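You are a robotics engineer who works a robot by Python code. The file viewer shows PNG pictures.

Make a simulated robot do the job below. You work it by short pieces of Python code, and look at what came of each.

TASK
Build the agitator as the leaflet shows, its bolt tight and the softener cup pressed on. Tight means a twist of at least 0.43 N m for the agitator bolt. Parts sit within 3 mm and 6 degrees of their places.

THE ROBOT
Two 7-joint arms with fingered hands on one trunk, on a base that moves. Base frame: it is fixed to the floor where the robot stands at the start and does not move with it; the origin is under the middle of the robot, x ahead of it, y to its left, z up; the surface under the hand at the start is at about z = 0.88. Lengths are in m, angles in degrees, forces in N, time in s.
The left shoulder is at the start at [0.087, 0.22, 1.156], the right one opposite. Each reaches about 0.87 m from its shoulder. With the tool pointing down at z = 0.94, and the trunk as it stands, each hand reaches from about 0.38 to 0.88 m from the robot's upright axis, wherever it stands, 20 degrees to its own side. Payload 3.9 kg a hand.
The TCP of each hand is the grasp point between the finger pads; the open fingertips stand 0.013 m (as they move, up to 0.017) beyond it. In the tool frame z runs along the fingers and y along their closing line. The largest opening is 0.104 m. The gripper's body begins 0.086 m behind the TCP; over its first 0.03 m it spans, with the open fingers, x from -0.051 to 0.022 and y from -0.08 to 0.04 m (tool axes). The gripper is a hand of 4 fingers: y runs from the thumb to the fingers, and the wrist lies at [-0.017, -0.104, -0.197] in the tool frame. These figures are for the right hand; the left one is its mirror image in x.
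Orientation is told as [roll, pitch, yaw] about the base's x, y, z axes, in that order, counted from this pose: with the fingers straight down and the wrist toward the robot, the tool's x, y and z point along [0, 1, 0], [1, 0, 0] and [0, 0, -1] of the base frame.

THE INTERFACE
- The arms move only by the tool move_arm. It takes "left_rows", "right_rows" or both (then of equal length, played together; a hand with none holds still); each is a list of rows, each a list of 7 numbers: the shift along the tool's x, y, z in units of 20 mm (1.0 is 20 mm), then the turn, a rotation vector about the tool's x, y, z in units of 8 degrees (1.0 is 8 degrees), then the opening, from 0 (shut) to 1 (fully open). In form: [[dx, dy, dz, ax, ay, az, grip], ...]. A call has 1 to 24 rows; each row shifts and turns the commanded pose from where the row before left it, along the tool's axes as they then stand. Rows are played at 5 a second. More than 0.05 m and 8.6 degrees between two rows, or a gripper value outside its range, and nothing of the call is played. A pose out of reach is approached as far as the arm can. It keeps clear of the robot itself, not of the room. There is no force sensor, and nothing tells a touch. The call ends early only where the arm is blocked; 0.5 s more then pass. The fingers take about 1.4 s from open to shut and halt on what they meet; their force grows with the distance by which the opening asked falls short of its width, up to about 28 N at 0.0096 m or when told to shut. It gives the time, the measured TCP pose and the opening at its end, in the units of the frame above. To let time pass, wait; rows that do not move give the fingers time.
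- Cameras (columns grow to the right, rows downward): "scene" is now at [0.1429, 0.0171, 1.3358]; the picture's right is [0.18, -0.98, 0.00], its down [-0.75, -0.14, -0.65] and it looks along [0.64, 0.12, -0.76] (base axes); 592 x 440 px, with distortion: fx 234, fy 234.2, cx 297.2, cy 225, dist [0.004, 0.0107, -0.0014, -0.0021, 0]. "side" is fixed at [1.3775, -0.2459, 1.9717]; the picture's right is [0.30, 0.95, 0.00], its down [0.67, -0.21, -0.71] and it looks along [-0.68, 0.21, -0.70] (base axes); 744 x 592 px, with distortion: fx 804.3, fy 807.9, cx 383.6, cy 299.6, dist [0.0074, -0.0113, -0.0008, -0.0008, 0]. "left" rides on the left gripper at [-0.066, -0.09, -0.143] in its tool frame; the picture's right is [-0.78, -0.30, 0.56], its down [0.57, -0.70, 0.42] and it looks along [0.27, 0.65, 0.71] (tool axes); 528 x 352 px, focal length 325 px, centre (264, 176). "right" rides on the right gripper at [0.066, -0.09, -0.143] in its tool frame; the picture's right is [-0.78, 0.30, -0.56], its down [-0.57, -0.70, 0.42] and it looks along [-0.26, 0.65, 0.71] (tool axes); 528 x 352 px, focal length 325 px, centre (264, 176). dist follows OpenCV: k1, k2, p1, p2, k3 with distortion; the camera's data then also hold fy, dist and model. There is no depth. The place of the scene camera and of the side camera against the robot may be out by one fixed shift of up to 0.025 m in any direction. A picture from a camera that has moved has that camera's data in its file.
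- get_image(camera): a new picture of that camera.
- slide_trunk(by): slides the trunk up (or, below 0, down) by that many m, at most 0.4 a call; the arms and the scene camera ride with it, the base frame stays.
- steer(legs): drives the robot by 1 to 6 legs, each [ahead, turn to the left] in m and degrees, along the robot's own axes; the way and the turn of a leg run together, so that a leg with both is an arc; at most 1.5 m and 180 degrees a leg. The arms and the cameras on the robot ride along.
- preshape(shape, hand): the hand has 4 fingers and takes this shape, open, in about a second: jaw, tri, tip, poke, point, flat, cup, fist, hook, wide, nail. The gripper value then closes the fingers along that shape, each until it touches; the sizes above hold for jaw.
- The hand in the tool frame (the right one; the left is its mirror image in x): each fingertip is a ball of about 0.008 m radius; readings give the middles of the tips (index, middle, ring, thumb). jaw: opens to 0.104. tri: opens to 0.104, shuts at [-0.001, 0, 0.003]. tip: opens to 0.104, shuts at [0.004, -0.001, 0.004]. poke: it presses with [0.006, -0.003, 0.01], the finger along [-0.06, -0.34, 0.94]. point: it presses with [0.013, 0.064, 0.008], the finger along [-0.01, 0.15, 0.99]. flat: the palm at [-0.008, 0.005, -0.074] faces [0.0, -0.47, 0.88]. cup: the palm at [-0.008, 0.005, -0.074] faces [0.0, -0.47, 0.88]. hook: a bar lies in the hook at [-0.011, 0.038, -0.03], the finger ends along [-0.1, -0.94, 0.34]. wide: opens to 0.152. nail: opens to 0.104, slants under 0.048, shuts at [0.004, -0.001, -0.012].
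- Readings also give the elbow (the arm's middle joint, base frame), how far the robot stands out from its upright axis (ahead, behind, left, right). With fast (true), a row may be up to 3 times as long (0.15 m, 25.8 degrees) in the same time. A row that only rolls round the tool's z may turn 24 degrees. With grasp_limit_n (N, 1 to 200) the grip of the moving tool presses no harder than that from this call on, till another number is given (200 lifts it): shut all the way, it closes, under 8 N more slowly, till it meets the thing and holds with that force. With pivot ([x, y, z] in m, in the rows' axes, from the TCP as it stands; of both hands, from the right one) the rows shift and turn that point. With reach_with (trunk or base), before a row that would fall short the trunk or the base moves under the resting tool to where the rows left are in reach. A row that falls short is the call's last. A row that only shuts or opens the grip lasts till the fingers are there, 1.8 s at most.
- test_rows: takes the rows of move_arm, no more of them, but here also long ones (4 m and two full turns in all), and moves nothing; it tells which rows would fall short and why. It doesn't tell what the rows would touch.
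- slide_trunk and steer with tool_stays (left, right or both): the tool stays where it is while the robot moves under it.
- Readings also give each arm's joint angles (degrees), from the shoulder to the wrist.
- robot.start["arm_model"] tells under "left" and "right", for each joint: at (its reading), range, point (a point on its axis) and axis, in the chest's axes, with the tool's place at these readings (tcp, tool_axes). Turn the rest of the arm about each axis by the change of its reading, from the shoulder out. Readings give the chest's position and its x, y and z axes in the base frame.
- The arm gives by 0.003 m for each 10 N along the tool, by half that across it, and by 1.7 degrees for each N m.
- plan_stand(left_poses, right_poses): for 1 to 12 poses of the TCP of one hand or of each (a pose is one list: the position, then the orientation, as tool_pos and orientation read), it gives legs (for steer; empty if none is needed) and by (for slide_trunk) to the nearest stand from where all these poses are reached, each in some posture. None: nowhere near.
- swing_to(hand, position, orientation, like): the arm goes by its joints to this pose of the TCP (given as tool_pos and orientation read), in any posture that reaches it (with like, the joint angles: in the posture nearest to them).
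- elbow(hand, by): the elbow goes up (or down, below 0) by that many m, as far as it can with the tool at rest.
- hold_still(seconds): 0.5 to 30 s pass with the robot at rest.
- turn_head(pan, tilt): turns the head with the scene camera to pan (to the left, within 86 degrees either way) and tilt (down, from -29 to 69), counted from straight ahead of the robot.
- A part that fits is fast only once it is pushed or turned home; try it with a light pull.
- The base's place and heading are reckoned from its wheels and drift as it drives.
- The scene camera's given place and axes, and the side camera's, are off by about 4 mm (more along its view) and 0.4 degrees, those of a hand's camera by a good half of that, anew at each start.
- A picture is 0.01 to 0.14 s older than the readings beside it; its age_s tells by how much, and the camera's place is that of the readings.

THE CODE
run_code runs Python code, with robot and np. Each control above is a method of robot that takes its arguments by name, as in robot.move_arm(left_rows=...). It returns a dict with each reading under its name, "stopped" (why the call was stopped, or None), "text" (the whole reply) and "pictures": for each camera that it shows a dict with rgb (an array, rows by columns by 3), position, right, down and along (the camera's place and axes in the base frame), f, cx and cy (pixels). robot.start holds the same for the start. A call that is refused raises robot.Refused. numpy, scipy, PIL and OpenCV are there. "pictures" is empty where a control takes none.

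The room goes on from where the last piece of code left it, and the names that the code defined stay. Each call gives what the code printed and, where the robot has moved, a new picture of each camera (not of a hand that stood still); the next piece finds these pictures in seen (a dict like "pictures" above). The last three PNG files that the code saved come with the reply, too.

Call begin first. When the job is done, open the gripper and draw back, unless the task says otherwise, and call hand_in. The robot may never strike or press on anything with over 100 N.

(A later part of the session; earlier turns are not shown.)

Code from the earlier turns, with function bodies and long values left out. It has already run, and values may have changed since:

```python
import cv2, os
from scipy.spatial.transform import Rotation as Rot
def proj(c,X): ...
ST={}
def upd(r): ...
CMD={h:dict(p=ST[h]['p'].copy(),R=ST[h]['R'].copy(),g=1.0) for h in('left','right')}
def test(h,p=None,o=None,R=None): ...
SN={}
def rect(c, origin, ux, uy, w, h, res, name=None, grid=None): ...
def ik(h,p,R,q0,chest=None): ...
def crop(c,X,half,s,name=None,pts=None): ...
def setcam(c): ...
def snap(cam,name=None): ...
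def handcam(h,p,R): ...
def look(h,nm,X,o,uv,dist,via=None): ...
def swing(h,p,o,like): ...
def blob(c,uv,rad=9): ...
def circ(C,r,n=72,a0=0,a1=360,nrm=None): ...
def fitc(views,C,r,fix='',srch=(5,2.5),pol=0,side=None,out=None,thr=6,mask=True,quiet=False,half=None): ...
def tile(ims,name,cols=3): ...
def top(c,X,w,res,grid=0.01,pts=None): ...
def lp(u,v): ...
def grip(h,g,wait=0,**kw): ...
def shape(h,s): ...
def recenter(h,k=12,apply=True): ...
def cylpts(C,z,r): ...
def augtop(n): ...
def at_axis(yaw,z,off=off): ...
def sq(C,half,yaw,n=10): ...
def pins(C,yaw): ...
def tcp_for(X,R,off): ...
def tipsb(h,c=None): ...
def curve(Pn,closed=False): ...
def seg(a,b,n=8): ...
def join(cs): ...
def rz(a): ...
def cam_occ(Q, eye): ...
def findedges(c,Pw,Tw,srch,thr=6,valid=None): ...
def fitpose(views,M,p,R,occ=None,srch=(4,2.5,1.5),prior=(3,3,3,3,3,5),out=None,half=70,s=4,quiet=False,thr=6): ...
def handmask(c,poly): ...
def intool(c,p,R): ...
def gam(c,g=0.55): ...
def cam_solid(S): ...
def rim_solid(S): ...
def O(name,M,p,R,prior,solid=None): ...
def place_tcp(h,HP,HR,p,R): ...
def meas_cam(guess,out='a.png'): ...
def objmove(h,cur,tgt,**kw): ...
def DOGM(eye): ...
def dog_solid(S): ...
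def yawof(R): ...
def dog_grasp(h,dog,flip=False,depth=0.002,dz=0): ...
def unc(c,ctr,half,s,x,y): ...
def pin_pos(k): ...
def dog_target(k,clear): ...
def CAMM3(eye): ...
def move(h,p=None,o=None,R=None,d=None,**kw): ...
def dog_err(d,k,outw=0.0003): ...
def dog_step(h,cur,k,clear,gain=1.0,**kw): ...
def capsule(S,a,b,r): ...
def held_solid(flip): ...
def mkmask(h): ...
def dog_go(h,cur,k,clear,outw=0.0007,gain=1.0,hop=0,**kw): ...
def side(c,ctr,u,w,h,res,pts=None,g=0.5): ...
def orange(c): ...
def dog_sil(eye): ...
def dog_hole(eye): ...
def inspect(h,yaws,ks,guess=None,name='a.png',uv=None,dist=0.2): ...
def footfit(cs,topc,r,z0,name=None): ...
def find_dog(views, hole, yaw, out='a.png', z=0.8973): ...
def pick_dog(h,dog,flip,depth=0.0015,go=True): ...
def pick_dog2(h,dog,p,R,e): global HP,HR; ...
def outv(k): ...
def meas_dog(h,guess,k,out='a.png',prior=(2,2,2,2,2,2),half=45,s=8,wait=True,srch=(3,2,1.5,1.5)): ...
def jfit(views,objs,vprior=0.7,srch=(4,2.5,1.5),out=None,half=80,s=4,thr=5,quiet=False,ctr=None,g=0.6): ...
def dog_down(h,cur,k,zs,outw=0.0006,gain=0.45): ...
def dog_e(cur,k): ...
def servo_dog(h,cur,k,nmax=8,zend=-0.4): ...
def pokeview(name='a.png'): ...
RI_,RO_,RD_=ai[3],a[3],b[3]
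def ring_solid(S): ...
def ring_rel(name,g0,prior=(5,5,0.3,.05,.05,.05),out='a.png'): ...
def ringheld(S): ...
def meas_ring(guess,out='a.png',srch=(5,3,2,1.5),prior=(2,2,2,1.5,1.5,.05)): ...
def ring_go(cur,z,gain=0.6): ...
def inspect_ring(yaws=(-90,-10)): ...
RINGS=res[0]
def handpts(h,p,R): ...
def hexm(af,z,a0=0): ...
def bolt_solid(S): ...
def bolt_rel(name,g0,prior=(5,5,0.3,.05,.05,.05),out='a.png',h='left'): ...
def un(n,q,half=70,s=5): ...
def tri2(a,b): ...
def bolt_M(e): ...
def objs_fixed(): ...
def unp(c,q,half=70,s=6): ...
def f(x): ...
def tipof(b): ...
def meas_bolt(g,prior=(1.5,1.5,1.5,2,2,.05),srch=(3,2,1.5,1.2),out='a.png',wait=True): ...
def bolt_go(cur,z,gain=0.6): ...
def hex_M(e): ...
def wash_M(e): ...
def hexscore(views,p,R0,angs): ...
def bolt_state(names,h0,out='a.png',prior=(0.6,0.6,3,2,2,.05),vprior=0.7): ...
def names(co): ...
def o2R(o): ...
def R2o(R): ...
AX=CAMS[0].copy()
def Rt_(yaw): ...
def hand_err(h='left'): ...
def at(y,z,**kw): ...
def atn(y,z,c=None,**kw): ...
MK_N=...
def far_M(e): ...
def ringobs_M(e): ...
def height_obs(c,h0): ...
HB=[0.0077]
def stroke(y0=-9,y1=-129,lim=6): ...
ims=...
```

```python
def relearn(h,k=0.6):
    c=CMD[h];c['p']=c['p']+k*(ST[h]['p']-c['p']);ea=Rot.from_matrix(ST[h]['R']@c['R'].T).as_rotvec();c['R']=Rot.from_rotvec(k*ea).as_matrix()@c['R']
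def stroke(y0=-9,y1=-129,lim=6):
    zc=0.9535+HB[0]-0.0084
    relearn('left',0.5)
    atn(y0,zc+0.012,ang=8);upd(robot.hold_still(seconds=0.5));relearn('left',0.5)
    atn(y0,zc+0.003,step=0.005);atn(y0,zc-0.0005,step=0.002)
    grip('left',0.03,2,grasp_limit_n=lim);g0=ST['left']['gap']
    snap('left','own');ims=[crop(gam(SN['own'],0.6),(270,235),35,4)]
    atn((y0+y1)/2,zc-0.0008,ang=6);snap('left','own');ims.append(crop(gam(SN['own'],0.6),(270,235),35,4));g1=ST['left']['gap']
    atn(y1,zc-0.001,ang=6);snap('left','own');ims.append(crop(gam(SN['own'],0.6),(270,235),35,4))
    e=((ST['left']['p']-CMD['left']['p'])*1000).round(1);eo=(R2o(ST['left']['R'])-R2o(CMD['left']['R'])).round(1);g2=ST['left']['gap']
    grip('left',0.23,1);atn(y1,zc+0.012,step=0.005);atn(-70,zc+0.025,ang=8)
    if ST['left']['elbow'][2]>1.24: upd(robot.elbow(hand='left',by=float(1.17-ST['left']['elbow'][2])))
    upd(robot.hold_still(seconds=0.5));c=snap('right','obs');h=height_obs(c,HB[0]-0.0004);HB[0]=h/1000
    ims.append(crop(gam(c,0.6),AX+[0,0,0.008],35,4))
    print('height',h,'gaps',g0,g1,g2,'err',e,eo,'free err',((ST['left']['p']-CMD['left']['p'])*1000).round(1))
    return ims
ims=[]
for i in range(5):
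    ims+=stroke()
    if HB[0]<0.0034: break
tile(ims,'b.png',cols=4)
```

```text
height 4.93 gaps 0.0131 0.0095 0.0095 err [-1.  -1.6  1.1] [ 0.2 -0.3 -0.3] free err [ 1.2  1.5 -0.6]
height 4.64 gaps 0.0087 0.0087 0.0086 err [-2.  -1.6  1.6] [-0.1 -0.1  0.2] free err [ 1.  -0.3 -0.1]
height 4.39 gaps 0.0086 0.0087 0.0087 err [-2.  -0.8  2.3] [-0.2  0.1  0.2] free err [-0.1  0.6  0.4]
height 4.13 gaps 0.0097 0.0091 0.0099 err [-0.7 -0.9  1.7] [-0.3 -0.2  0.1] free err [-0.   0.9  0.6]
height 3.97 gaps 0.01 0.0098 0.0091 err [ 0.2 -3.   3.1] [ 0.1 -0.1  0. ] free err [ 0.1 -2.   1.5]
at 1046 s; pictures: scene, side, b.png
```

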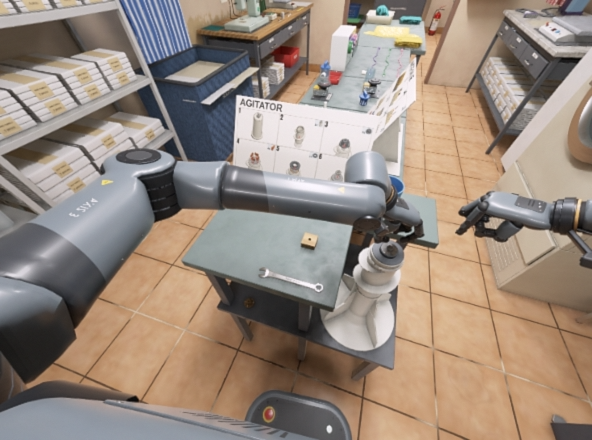

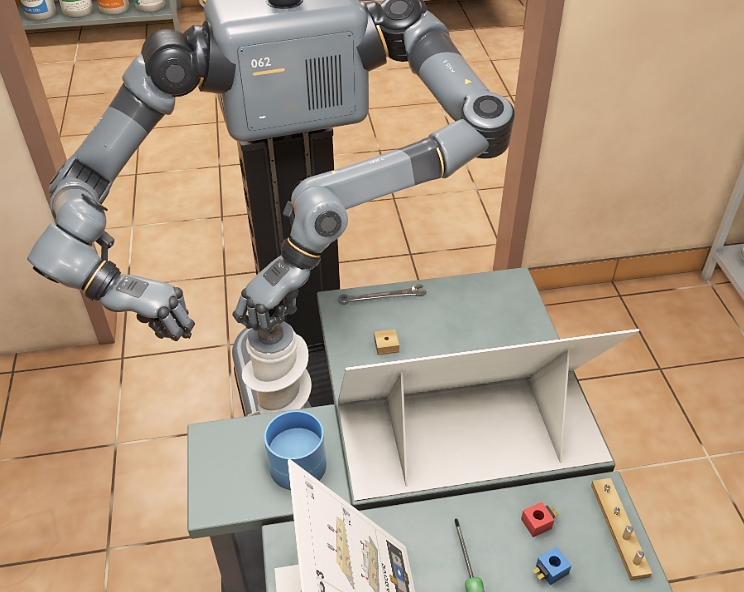

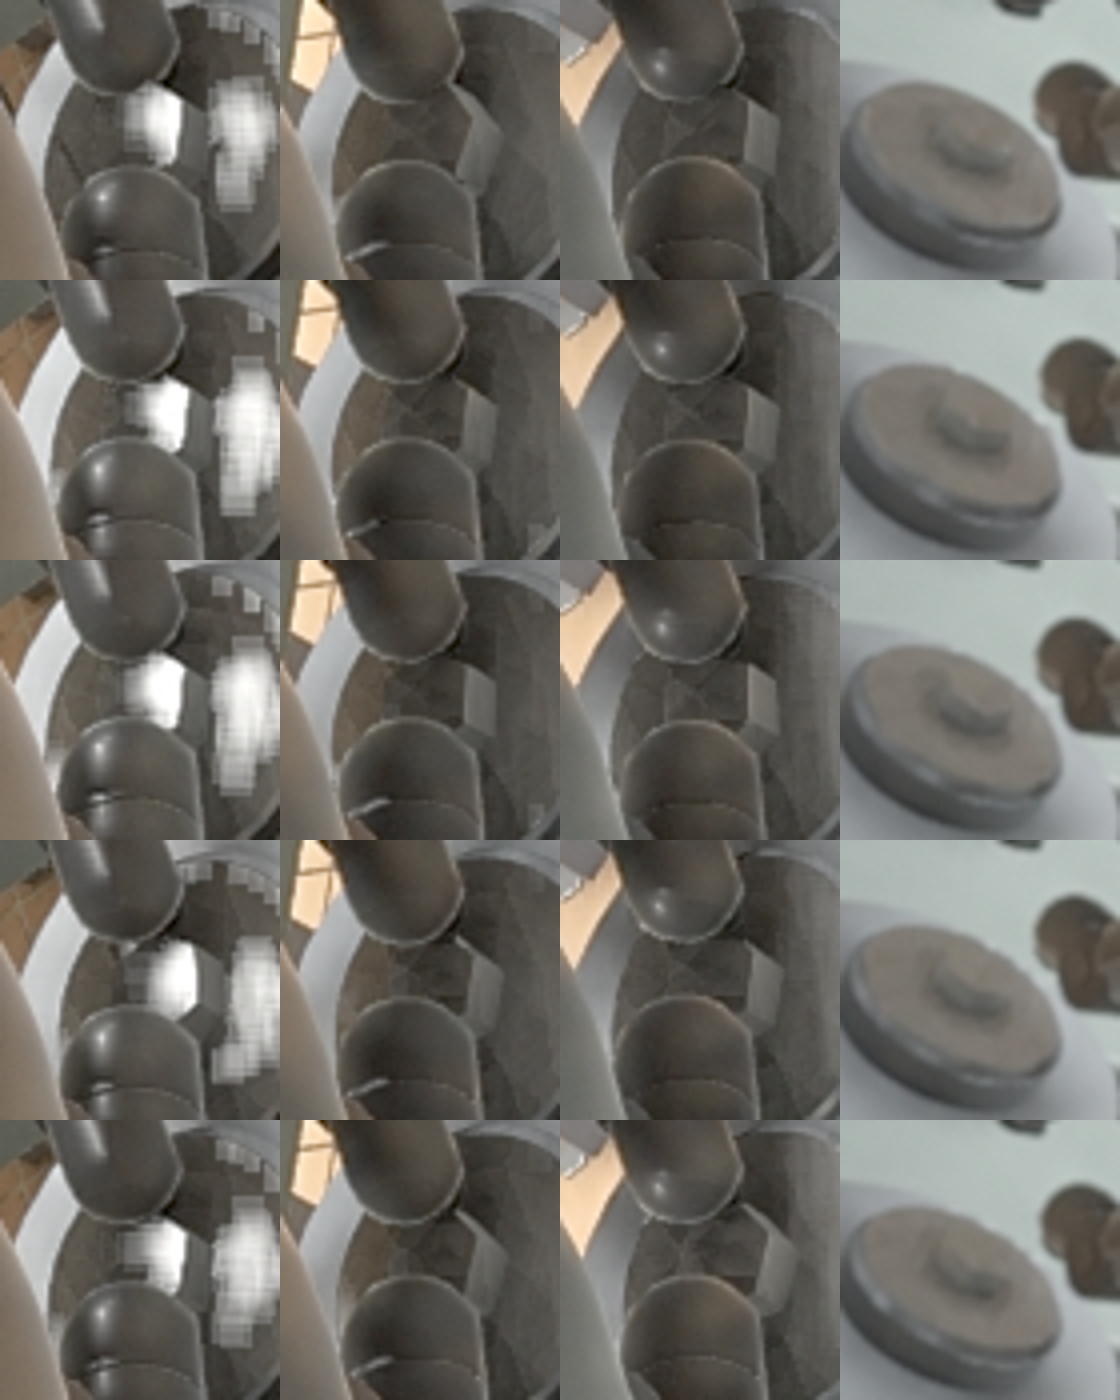

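```python
def look_bolt(h0,y=-70):
    upd(robot.hold_still(seconds=0.5));snap('right','obs');handmask(snap('left','own'),MK_N)
    return bolt_state(['own','obs'],h0,prior=(0.3,0.3,1,.1,.1,.05))
BS1=look_bolt(0.0038)
def stroke_watch(y0,y1,n,lim=6):
    zc=0.9535+HB[0]-0.0084
    relearn('left',0.5)
    atn(y0,zc+0.012,ang=8);upd(robot.hold_still(seconds=0.5));relearn('left',0.5)
    atn(y0,zc+0.003,step=0.005);atn(y0,zc-0.0003,step=0.002)
    snap('left','own');ims=[crop(gam(SN['own'],0.6),(270,235),35,4)]
    grip('left',0.03,2,grasp_limit_n=lim)
    for y in np.linspace(y0,y1,n+1):
        if y!=y0: atn(y,zc-0.0005,ang=6)
        snap('left','own');ims.append(crop(gam(SN['own'],0.6),(270,235),35,4));print(round(y),ST['left']['gap'],(R2o(ST['left']['R'])-R2o(CMD['left']['R'])).round(1),end=' | ')
    grip('left',0.23,1);atn(y1,zc+0.012,step=0.005);atn(-70,zc+0.03,ang=8)
    if ST['left']['elbow'][2]>1.24: upd(robot.elbow(hand='left',by=float(1.17-ST['left']['elbow'][2])))
    tile(ims,'b.png',cols=5)
y0=(BS1[2]-32+25)%60-25-0;y0=y0-60 if y0>22 else y0;print('y0',y0)
stroke_watch(y0,max(y0-120,-129),8)
print()
a0=BS1[2];BS1=look_bolt(0.0036)
```

```text
washer top - boss top mm [-0.2  0.3  3.6] tilt [-0.  0.] hex 15.0 contrast 1.05
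y0 -17.0
-17 0.0078 [ 0.   0.1 -0.1] | -31 0.0084 [0.1 0.1 0.4] | -45 0.0079 [0.3 0.1 0.1] | -59 0.0078 [0.  0.4 0.5] | -73 0.0079 [-0.1  0.4 -0.1] | -87 0.008 [-0.   0.1 -0.1] | -101 0.008 [-0.   0.2 -0.2] | -115 0.0081 [-0.2  0.   0. ] | -129 0.008 [-0.2 -0.2 -0.1] | 
washer top - boss top mm [-0.2  0.3  3.7] tilt [-0.  0.] hex 9.0 contrast 1.09
at 1065 s; pictures: scene, left, side, b.png, a.png
```

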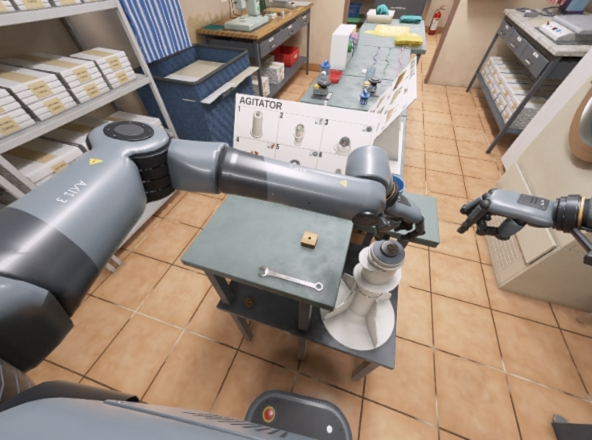

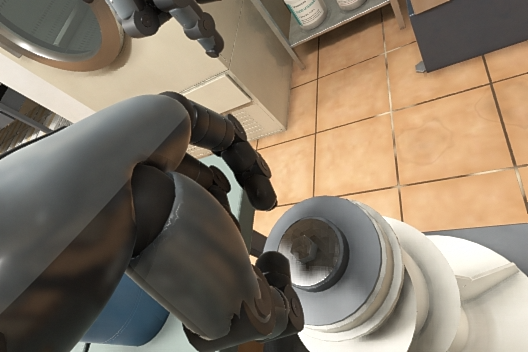

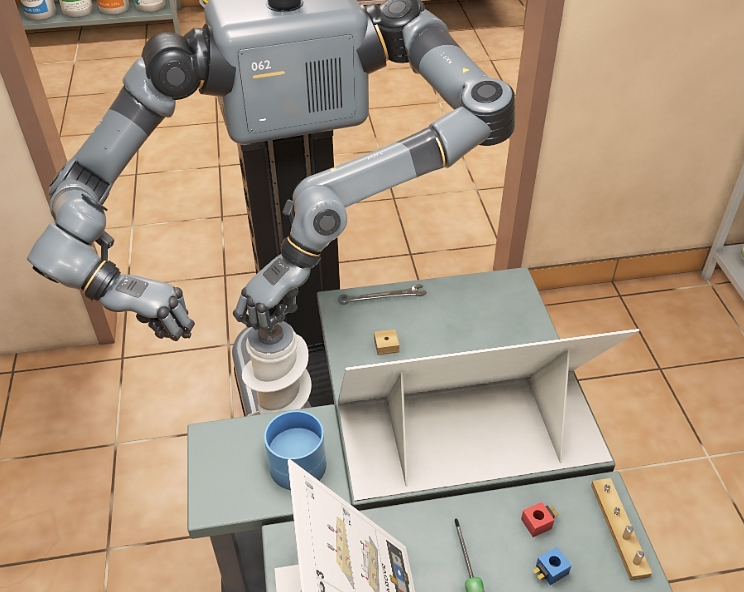

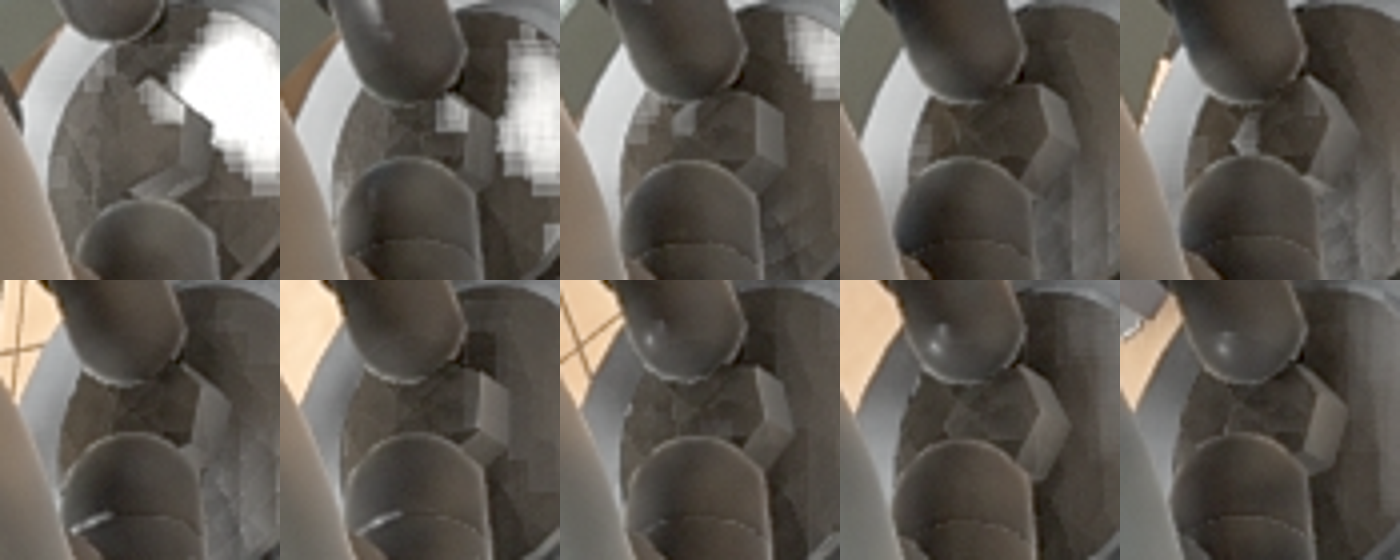

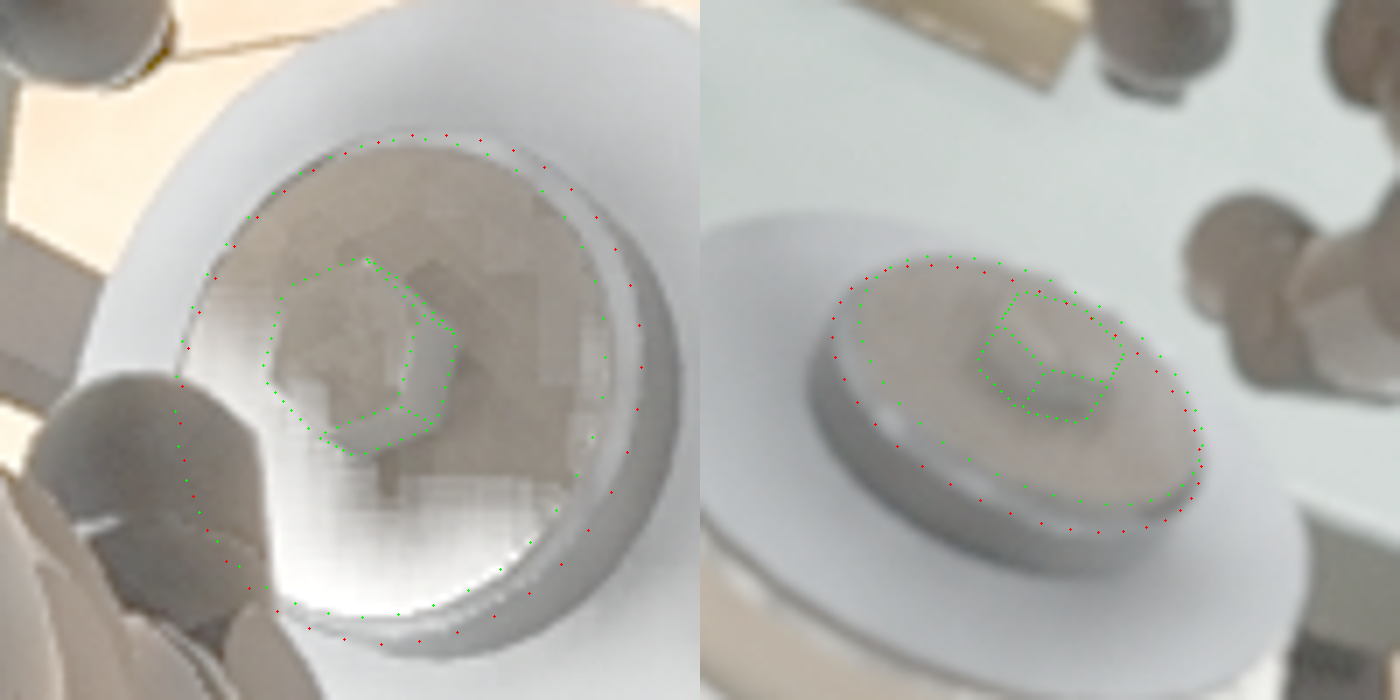

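```python
move('left',d=[0,0.05,0.04]);move('left',p=[0.40,0.05,1.03],o=[0,0,-30]);print(ST['left']['q'])
WC=np.array([0.305,0.08,0.885])
for nm,X,o in(('wr1',[0.30,0.01,0.885],[0,0,-10]),('wr2',[0.30,0.01,0.885],[0,0,-80]),('wr3',[0.31,0.15,0.885],[0,0,-80]),('wr4',[0.31,0.15,0.885],[0,0,-10])):
    print(look('left',nm,X,o,(410,200),0.21),ST['left']['q'])
tile([SN[n]['rgb'] for n in('wr1','wr2','wr3','wr4') if n in SN],'a.png',cols=2)
```

```text
[70.8, 69.3, -78.3, 133.8, 49.1, -57.5, 62.6]
wr1 tcp [0.3104 0.0798 0.9309] cam [0.2136 0.0331 1.075 ] every row is in reach
left fingertips at
True [54.5, 68.8, -89.8, 144.3, 15.5, -72.8, 93.2]
wr2 tcp [0.3692 0.0241 0.9309] cam [0.2921 0.0991 1.075 ] every row is in reach
left fingertips at
True [87.2, 62.6, -102.5, 122.5, 89.7, -25.3, -7.7]
wr3 tcp [0.3792 0.1641 0.9309] cam [0.3021 0.2391 1.075 ] every row is in reach
left fingertips at
True [79.6, 81.9, -95.6, 120.8, 116.7, -34.4, -45.3]
wr4 tcp [0.3204 0.2198 0.9309] cam [0.2236 0.1731 1.075 ] every row is in reach
left fingertips at
True [78.8, 98.5, -123.3, 143.7, 7.2, -40.5, 93.9]
at 1078 s; pictures: scene, left, side, a.png
```

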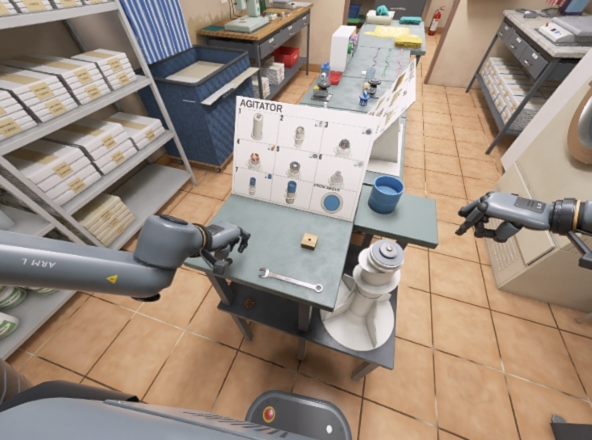

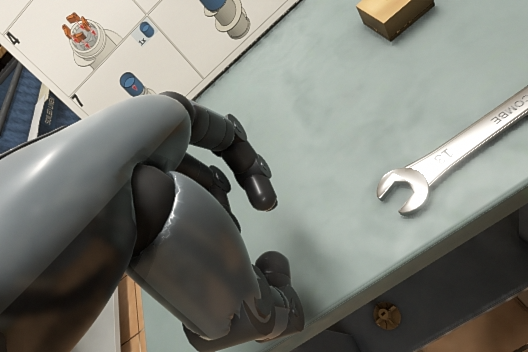

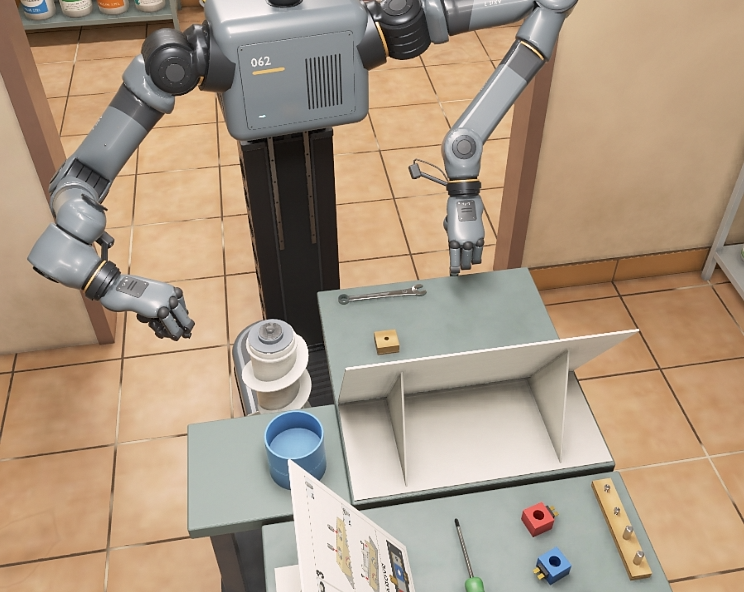

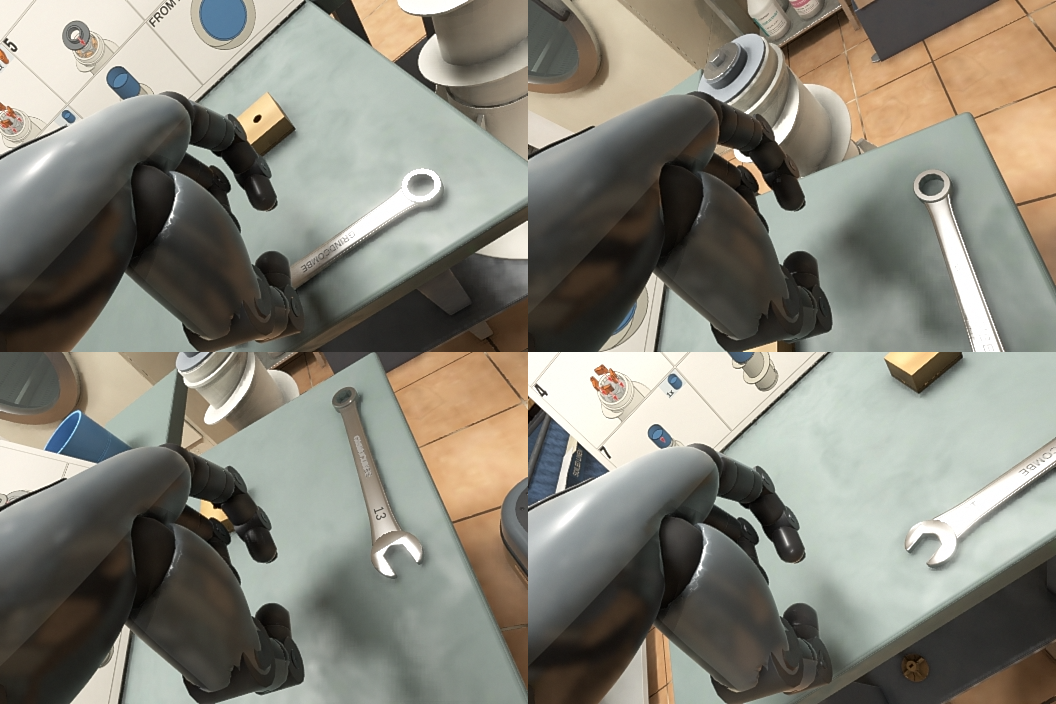

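```python
zt=0.889
ims=[top(gam(SN[n],1.2),X,0.05,0.0001,grid=0.005) for n,X in(('wr1',[0.302,-0.002,zt]),('wr2',[0.302,-0.002,zt]),('wr3',[0.312,0.155,zt-0.002]),('wr4',[0.312,0.155,zt-0.002]))]
tile(ims,'a.png',cols=2)
a=rect(gam(SN['wr3'],1.0),[0.305,0.078,0.886],[0,-1,0],[-1,0,0],0.2,0.05,0.00013);b=rect(gam(SN['wr1'],1.0),[0.305,0.078,0.886],[0,-1,0],[-1,0,0],0.2,0.05,0.00013)
tile([a,b],'b.png',cols=1)
```

```text
at 1078 s; pictures: a.png, b.png
```

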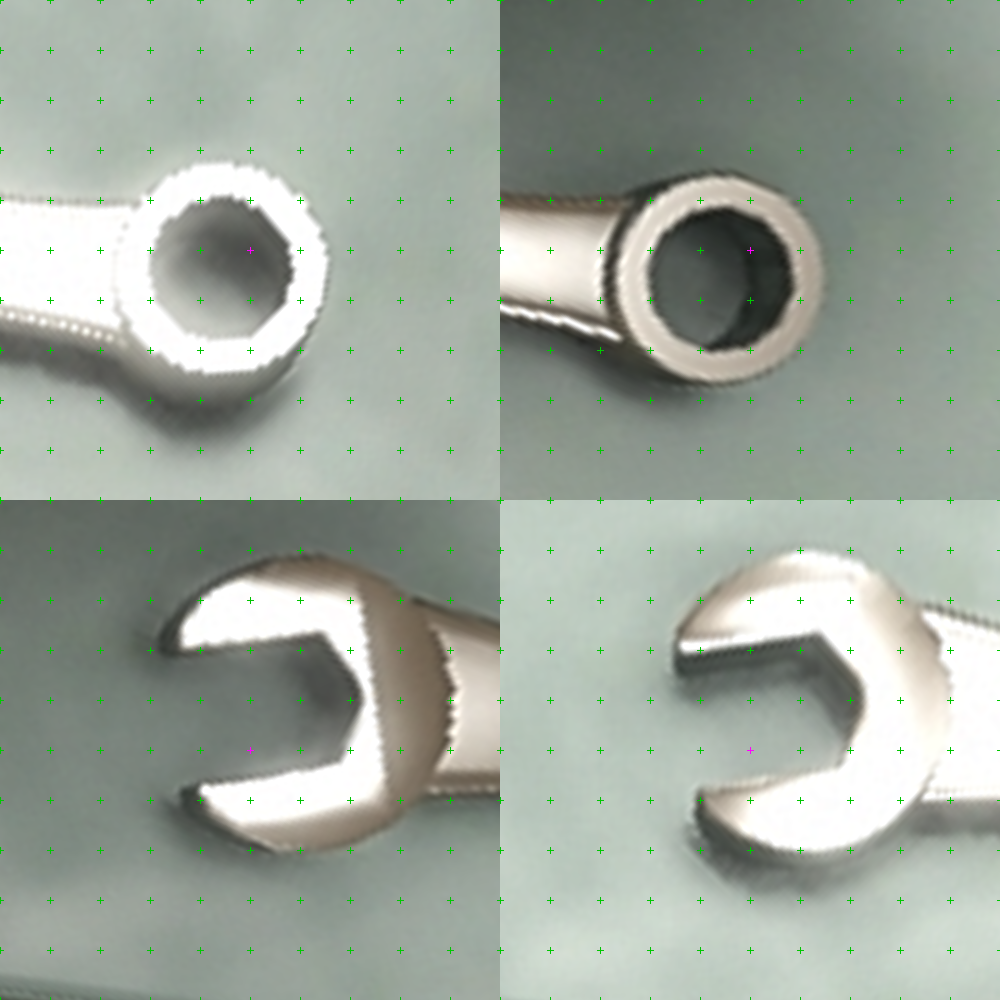

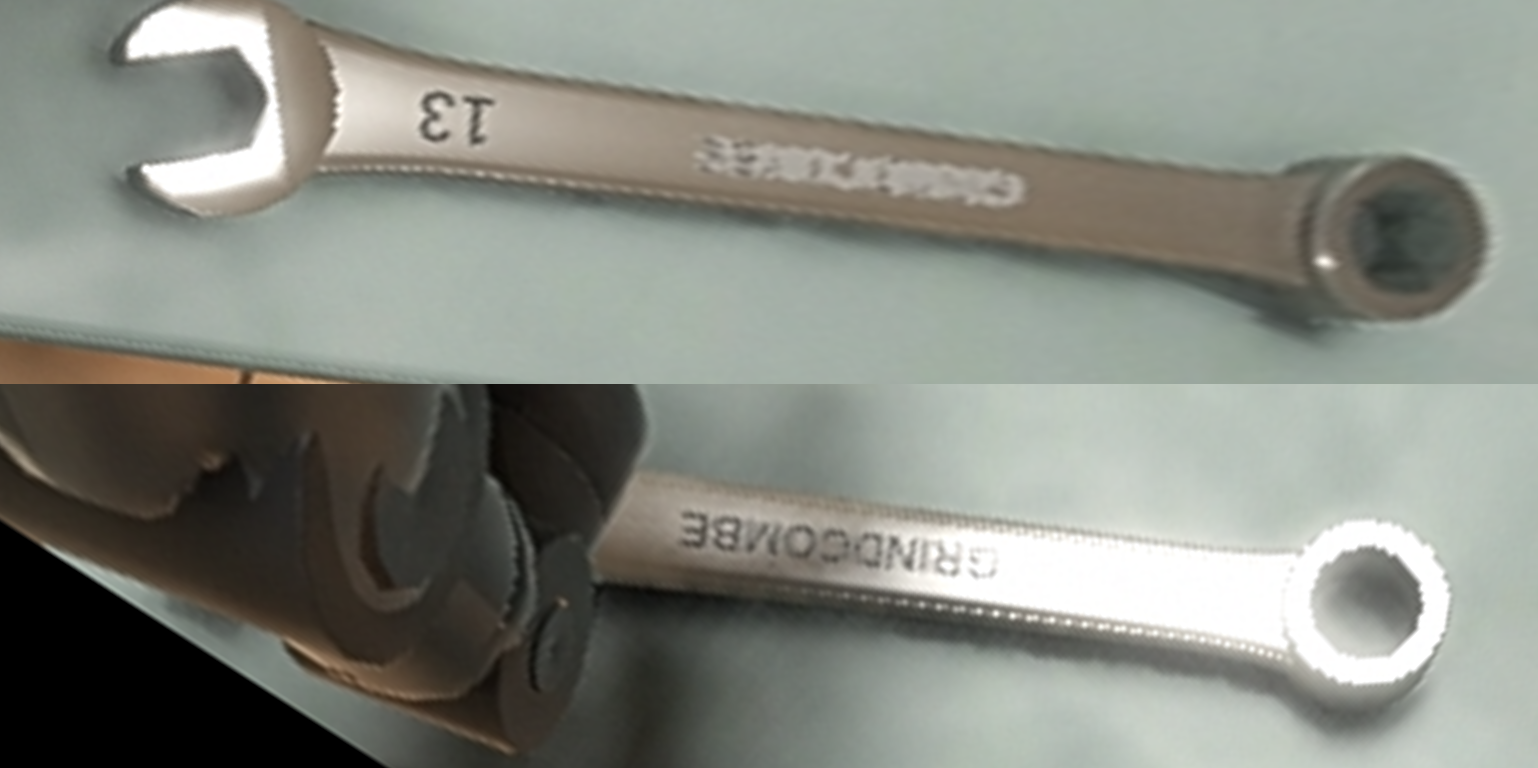

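```python
HA=np.radians(165.3);hd=np.array([np.cos(HA),np.sin(HA),0]);hn=np.array([-np.sin(HA),np.cos(HA),0]);JW=0.00665;JT=0.0053
def wr_M(e):
    parts=[seg([-0.0038,s*JW,0],[0.0105,s*JW,0],10) for s in(1,-1)]+[seg([-0.0038,s*JW,0],[-0.0077,0,0],5) for s in(1,-1)]
    for s in(1,-1):
        an=s*np.radians(np.linspace(35,125,16));P=np.c_[-0.0016+0.015*np.cos(an),0.015*np.sin(an),0*an]
        near=((e-P)[:,:2]*np.c_[np.cos(an),np.sin(an)]).sum(1)>0
        P[near,2]=-JT+0.001;P[~near,2]=-0.0005
        T=np.c_[-np.sin(an),np.cos(an),0*an];parts.append((P,T))
        z=-0.0042 if (e@hn)*s>0 else -0.001
        parts.append(seg(hd*0.028+s*hn*0.0072+[0,0,z],hd*0.058+s*hn*0.0069+[0,0,z],10))
        parts.append(seg(hd*0.085+s*hn*0.0068+[0,0,z],hd*0.135+s*hn*0.0064+[0,0,z],10))
    parts.append(curve(circ(hd*0.1512+[0,0,0.0016],0.0073,24),True))
    return join(parts)
def wr_solid(S):
    z=S[...,2];r=np.hypot(S[...,0]+0.0016,S[...,1]);slot=(np.abs(S[...,1])<JW+0.0003)&(S[...,0]>-0.008+np.abs(S[...,1])*0.577)
    s=S@hd;t=S@hn
    return ((r<0.0145)&~slot&(z<-0.0008)&(z>-JT+0.0012))|((s>0.012)&(s<0.14)&(np.abs(t)<0.006)&(z<-0.0013)&(z>-0.004))
for n in('wr1','wr2','wr3','wr4'): handmask(SN[n],MK_N)
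rs=jfit(['wr3','wr4','wr1','wr2'],[O('wrench',wr_M,[0.316,0.1513,0.8873],rz(98)@Rot.from_euler('y',0.6,degrees=True).as_matrix(),(2,2,.3,.2,.2,3),wr_solid)],srch=(3,2,1.5),out=None,g=1.0,vprior=0.7)
WR=rs[0];WR0=(WR[0].copy(),WR[1].copy())
ims=[]
for c in jfit.cams[:2]:
    M=wr_M(WR[1].T@(np.array(c['position'])-WR[0]));ct=WR[0]+WR[1]@hd*0.02;im=crop(c,ct,65,6).copy();o_=np.round(proj(c,ct)-65)
    for u in proj(c,WR[0]+M[0]@WR[1].T): cv2.circle(im,tuple(int(round(t)) for t in (u-o_+0.5)*6-0.5),2,(0,200,0),-1)
    ims.append(im)
tile(ims,'a.png')
GP=WR[0]+WR[1]@hd*0.071;hy=np.degrees(np.arctan2(*(-WR[1]@hd)[[1,0]]));print(GP,hy)
print(ST['right']['q'],ST['right']['p'])
print(robot.plan_stand(right_poses=[[0.308,0.076,0.876,0,0,-7],[0.308,0.076,0.98,0,0,-7]])['text'])
```

```text
wrench [0.3164 0.1513 0.8873] rpy [-0.   0.5 98.1] n [111, 71, 43, 32]
view shifts [[-0.1, 0.1, -0.3], [0.3, 0.4, -0.4], [0.0, -0.1, 0.1], [-0.3, -0.4, 0.4]]
[0.3082 0.0808 0.888 ] 83.37859005229853
[6.7, 46.2, 12.0, 110.1, 91.2, -76.9, -42.6] [ 0.4359 -0.3012  1.0187]
legs: []
by: 0.0
at 1078 s; pictures: scene, side, a.png
```

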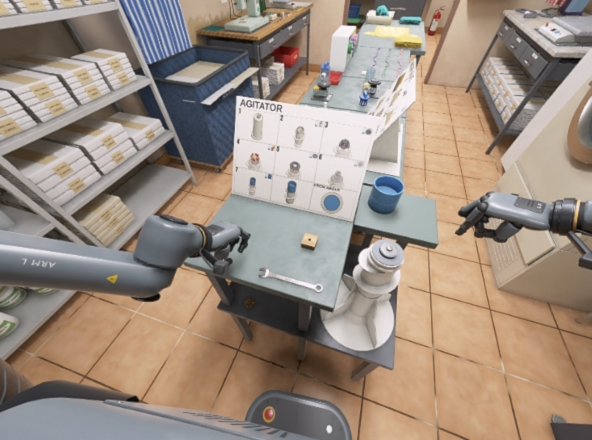

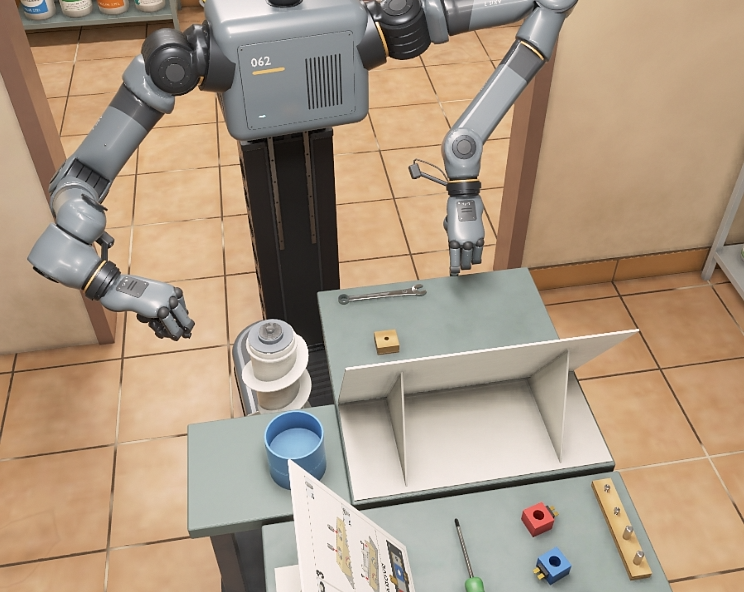

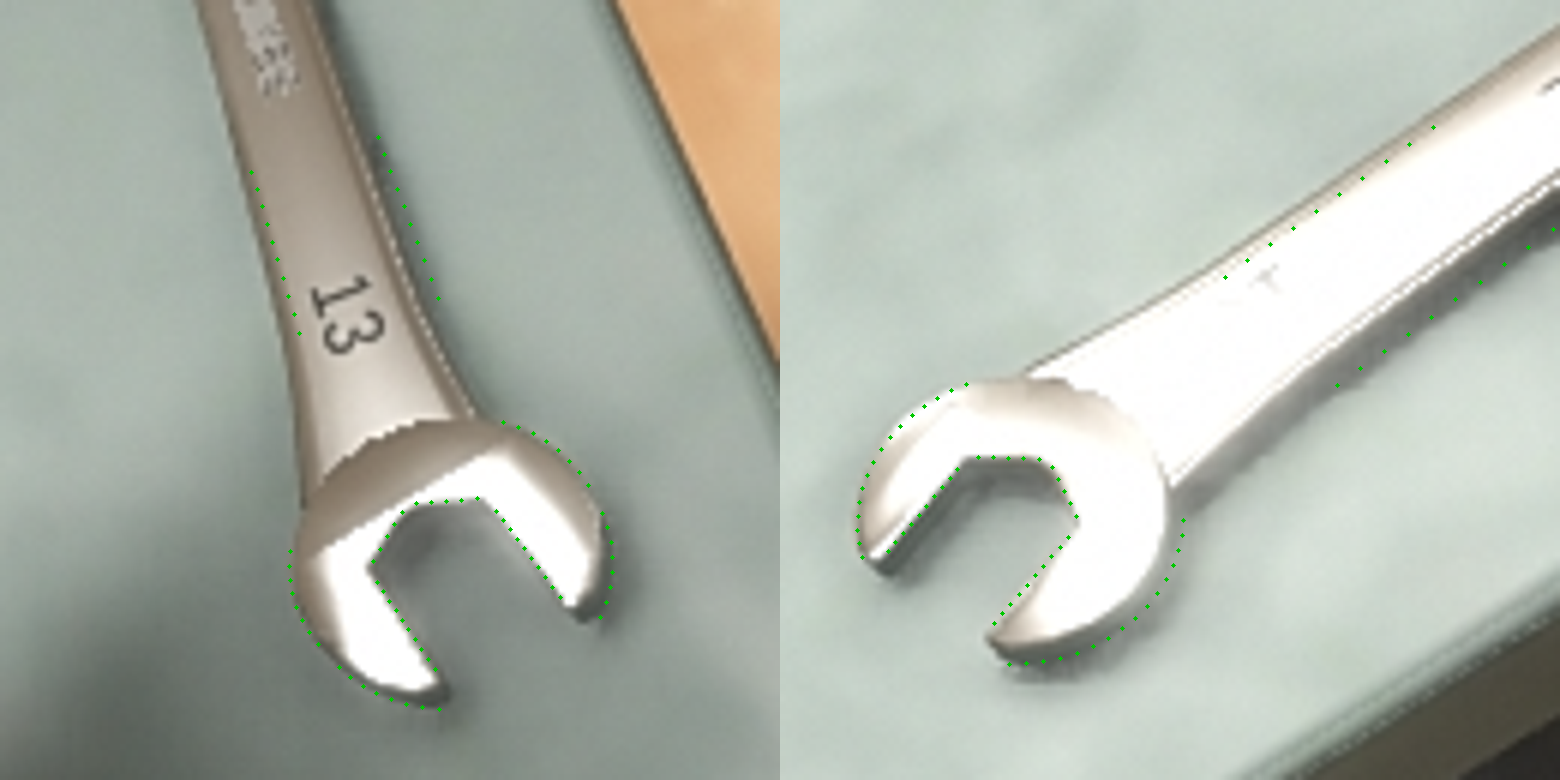

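```python
def wr_M(e):
    parts=[seg([-0.0038,s*JW,0],[0.0105,s*JW,0],10) for s in(1,-1)]+[seg([-0.0038,s*JW,0],[-0.0077,0,0],5) for s in(1,-1)]
    for s in(1,-1):
        an=s*np.radians(np.linspace(35,125,16));P=np.c_[-0.0016+0.0148*np.cos(an),0.0148*np.sin(an),0*an]
        near=((e-P)[:,:2]*np.c_[np.cos(an),np.sin(an)]).sum(1)>0
        P[near,2]=-0.003;P[~near,2]=-0.001
        T=np.c_[-np.sin(an),np.cos(an),0*an];parts.append((P,T))
        z=-0.0032 if (e@hn)*s>0 else -0.0012
        hp_=lambda d,w_:hd*d+hn*(s*w_+0.0013*(1-d/0.151))+[0,0,z]
        parts.append(seg(hp_(0.028,0.0072),hp_(0.058,0.0069),10));parts.append(seg(hp_(0.085,0.0068),hp_(0.135,0.0064),10))
    parts.append(curve(circ(hd*0.1512+[0,0,0.0016],0.0073,24),True))
    return join(parts)
move('left',d=[0.05,0.05,0.12])
swing('left',np.array([0.42,0.33,1.15]),[0,0,-30],[22,70,11,119,85,-90,6])
move('right',d=[-0.03,-0.02,0.06]);shape('right','nail');grip('right',0.23,2)
move('right',p=[0.38,-0.2,1.06],o=[0,0,20]);print(ST['right']['q'],ST['right']['tips'][[0,3]])
GP=np.array([0.3093,0.0808,0.886]);offnr=np.array([0.0048,-0.0012,0])
Rw=Rt_(-6)
print(test('right',tcp_for([GP[0],GP[1],0.98],Rw,offnr),R=Rw)[:300])
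```

```text
Traceback (most recent call last):
  File "code180", line 13, in <module>
    move('left',d=[0.05,0.05,0.12])
    ~~~~^^^^^^^^^^^^^^^^^^^^^^^^^^^
  File "code66", line 12, in move
    if 'every row' not in t: raise RuntimeError('not played: '+t)
                             ^^^^^^^^^^^^^^^^^^^^^^^^^^^^^^^^^^^^
RuntimeError: not played: left hand would fall short: row 4, 6, 8 (row 4: joint 3, 4 at its end (1 is at the shoulder); short by 0.008 m and 0.0 degrees; another posture of the arm reaches the last pose; with reach_with the robot looks for a place from which the rows are in reach)
left fingertips at the last pose, as now bent (base frame): [[0.389, 0.257, 1.063], [0.371, 0.281, 1.097], [0.371, 0.3, 1.105], [0.351, 0.272, 1.064]]
at 1078 s; pictures: scene, side
```

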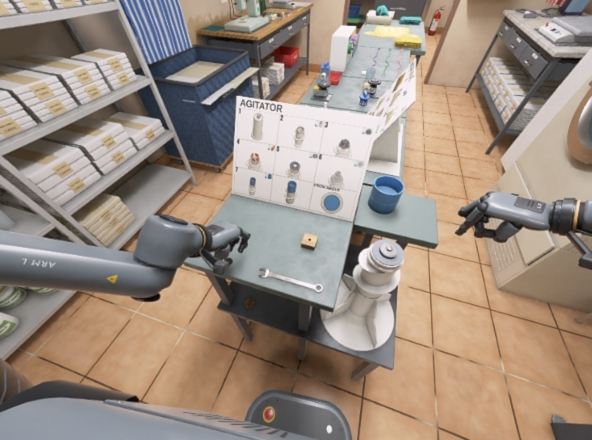

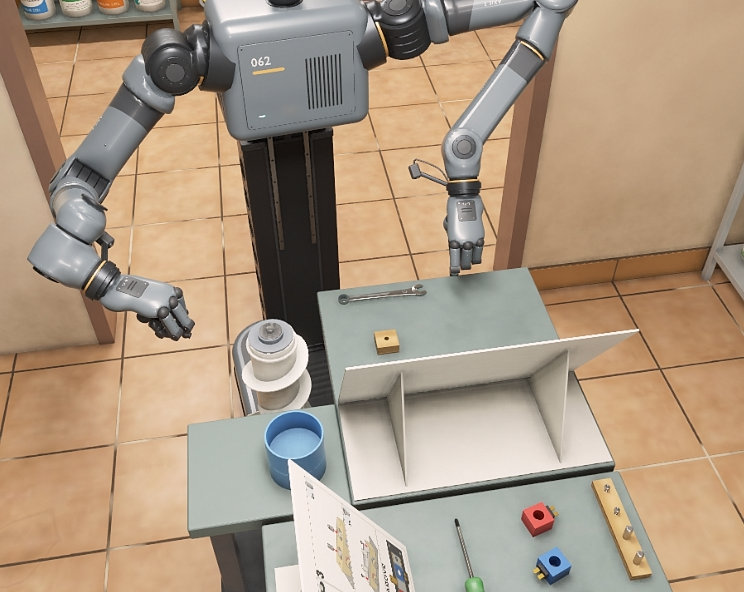

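```python
move('left',p=[0.42,0.26,0.98],o=[0,0,-35]);print(ST['left']['q'],ST['left']['elbow'])
upd(robot.elbow(hand='left',by=-0.2));print(ST['left']['q'],ST['left']['elbow'])
move('left',p=[0.42,0.31,1.08],o=[0,0,-35]);print(ST['left']['q'],ST['left']['elbow'])
```

```text
[99.3, 95.8, -123.0, 127.5, 72.9, -21.2, 23.2] [0.0744, 0.4821, 1.3494]
[9.2, 70.3, -15.7, 125.0, 66.6, -59.0, 6.7] [0.0295, 0.4913, 1.1479]
[9.0, 78.5, 1.3, 122.5, 85.8, -67.2, 0.2] [0.0213, 0.5044, 1.1964]
at 1083 s; pictures: scene, left, side
```

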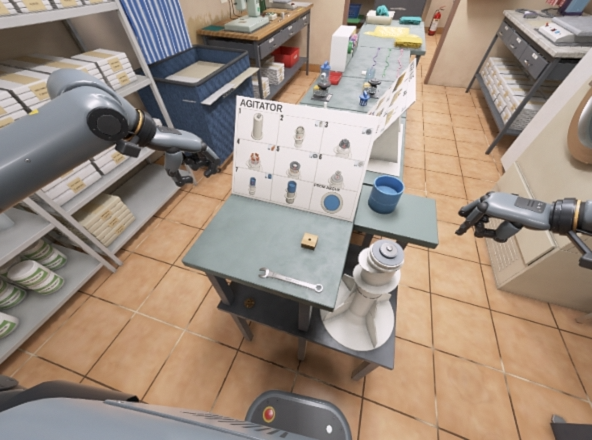

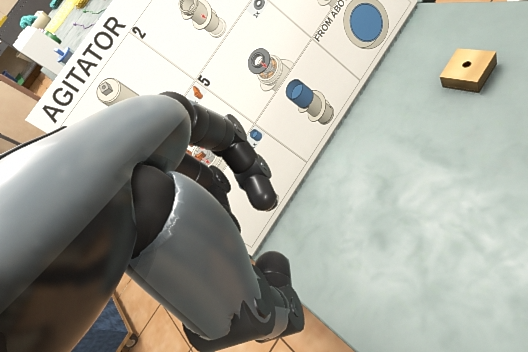

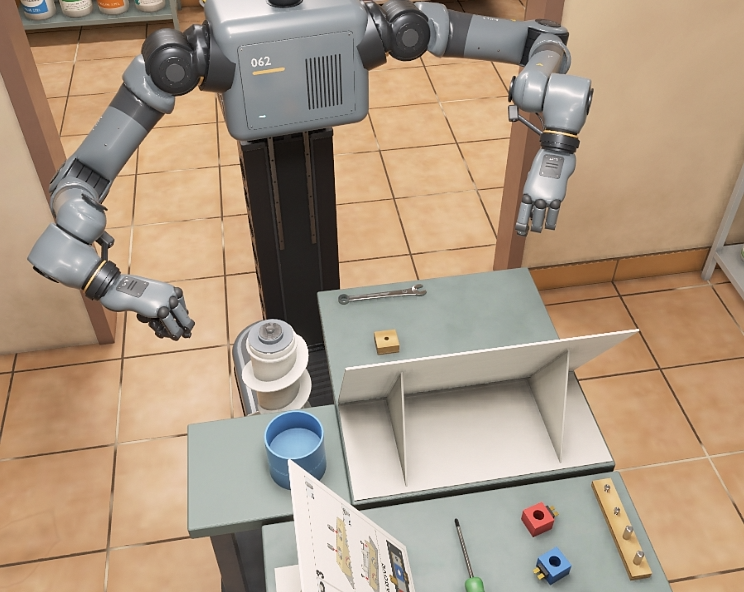

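```python
move('right',d=[-0.02,-0.02,0.05]);shape('right','nail');grip('right',0.23,2)
move('right',p=[0.40,-0.2,1.05],o=[0,0,20]);print(ST['right']['q'],ST['right']['tips'][[0,3]])
GP=np.array([0.3093,0.0808,0.886]);offnr=np.array([0.0048,-0.0012,0])
Rw=Rt_(-6)
move('right',p=[0.37,-0.02,1.02],o=[0,0,15]);print(ST['right']['q'])
for z in(0.96,0.92,0.877): print(test('right',tcp_for([GP[0],GP[1],z],Rw,offnr),R=Rw)[:300])
print(ik('right',tcp_for([GP[0],GP[1],0.877],Rw,offnr),Rw,ST['right']['q']))
```

```text
[15.5, 54.2, -14.3, 136.3, 47.0, -84.8, 30.7] [[ 0.0092  0.0187 -0.0115]
 [ 0.0003 -0.0218 -0.0129]]
[34.0, 34.3, -49.3, 132.8, 21.0, -97.2, 56.9]
every row is in reach
right fingertips at the last pose, as now bent (base frame): [[0.329, 0.082, 0.971], [0.303, 0.064, 1.005], [0.298, 0.046, 1.013], [0.288, 0.078, 0.972]]
every row is in reach
right fingertips at the last pose, as now bent (base frame): [[0.329, 0.082, 0.931], [0.304, 0.064, 0.965], [0.298, 0.046, 0.973], [0.289, 0.078, 0.932]]
every row is in reach
right fingertips at the last pose, as now bent (base frame): [[0.329, 0.082, 0.888], [0.304, 0.064, 0.922], [0.298, 0.046, 0.93], [0.288, 0.078, 0.889]]
(array([  29.0177,   15.4185,  -74.531 ,  110.5568,   -6.8462, -100.0551,   87.031 ]), np.float64(0.0004605995803808054))
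at 1091 s; pictures: scene, right, side
```

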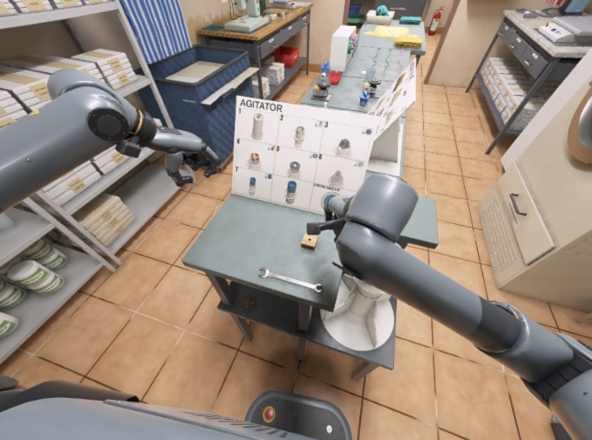

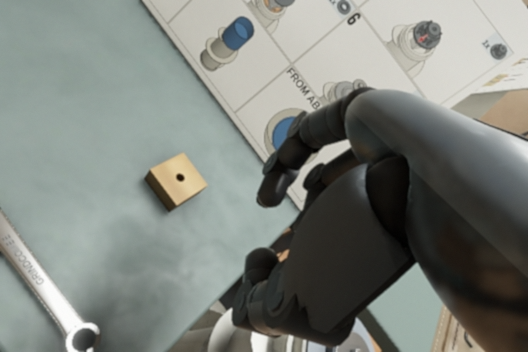

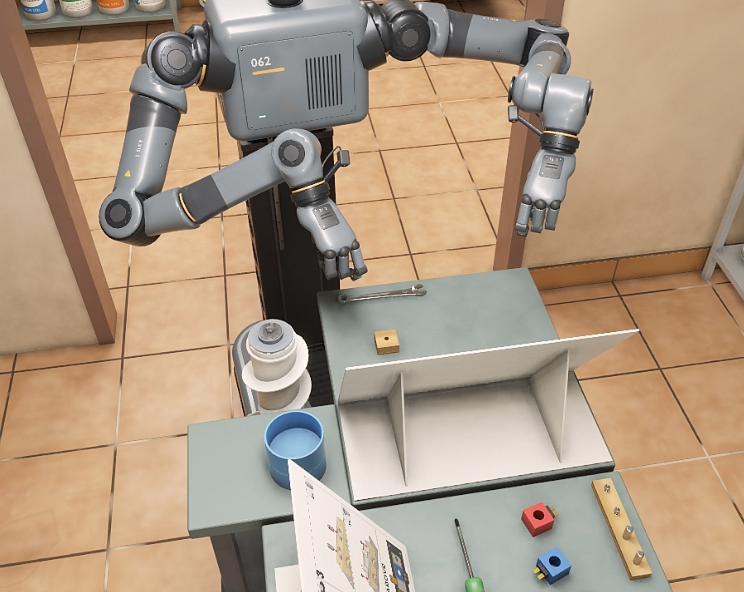

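```python
MK_NR=[[527-x,y] for x,y in MK_N]
Rw=Rt_(-6.5)
move('right',tcp_for([GP[0],GP[1],0.95],Rw,offnr),R=Rw,step=0.02)
move('right',tcp_for([GP[0],GP[1],0.91],Rw,offnr),step=0.01)
move('right',tcp_for([GP[0],GP[1],0.890],Rw,offnr),step=0.005);upd(robot.hold_still(seconds=0.5));print(ST['right']['q'],ST['right']['elbow'],ST['right']['tips'][[0,3]])
def wr_draw(cams,W,name='a.png',half=110,s=4,d=0.04):
    ims=[]
    for c in cams:
        M=wr_M(W[1].T@(np.array(c['position'])-W[0]));ct=W[0]+W[1]@hd*d;im=crop(c,ct,half,s).copy();o_=np.round(proj(c,ct)-half)
        for u in proj(c,W[0]+M[0]@W[1].T): cv2.circle(im,tuple(int(round(t)) for t in (u-o_+0.5)*s-0.5),1 if s<6 else 2,(0,200,0),-1)
        ims.append(im)
    tile(ims,name)
c=handmask(snap('right','wp0'),MK_NR)
rs=jfit(['wp0'],[O('wrench',wr_M,WR[0],WR[1],(.1,.1,.1,.05,.05,.3),wr_solid)],srch=(4,2.5,1.5),g=1.0,vprior=1.0)
wr_draw(jfit.cams,rs[0])
e=c['ep']+jfit.shift[0]-tcp_for([GP[0],GP[1],0.890],Rw,offnr);print(e*1000)
```

```text
[31.8, 16.5, -75.0, 112.7, -3.9, -102.4, 88.8] [0.1385, -0.2636, 1.0085] [[ 0.0092  0.0187 -0.0115]
 [ 0.0003 -0.0218 -0.0129]]
wrench [0.3164 0.1513 0.8873] rpy [-0.   0.5 97.9] n [49]
view shifts [[-0.5, 0.4, 0.0]]
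[-0.6556 -0.6074 -0.2997]
at 1096 s; pictures: scene, right, side, a.png
```

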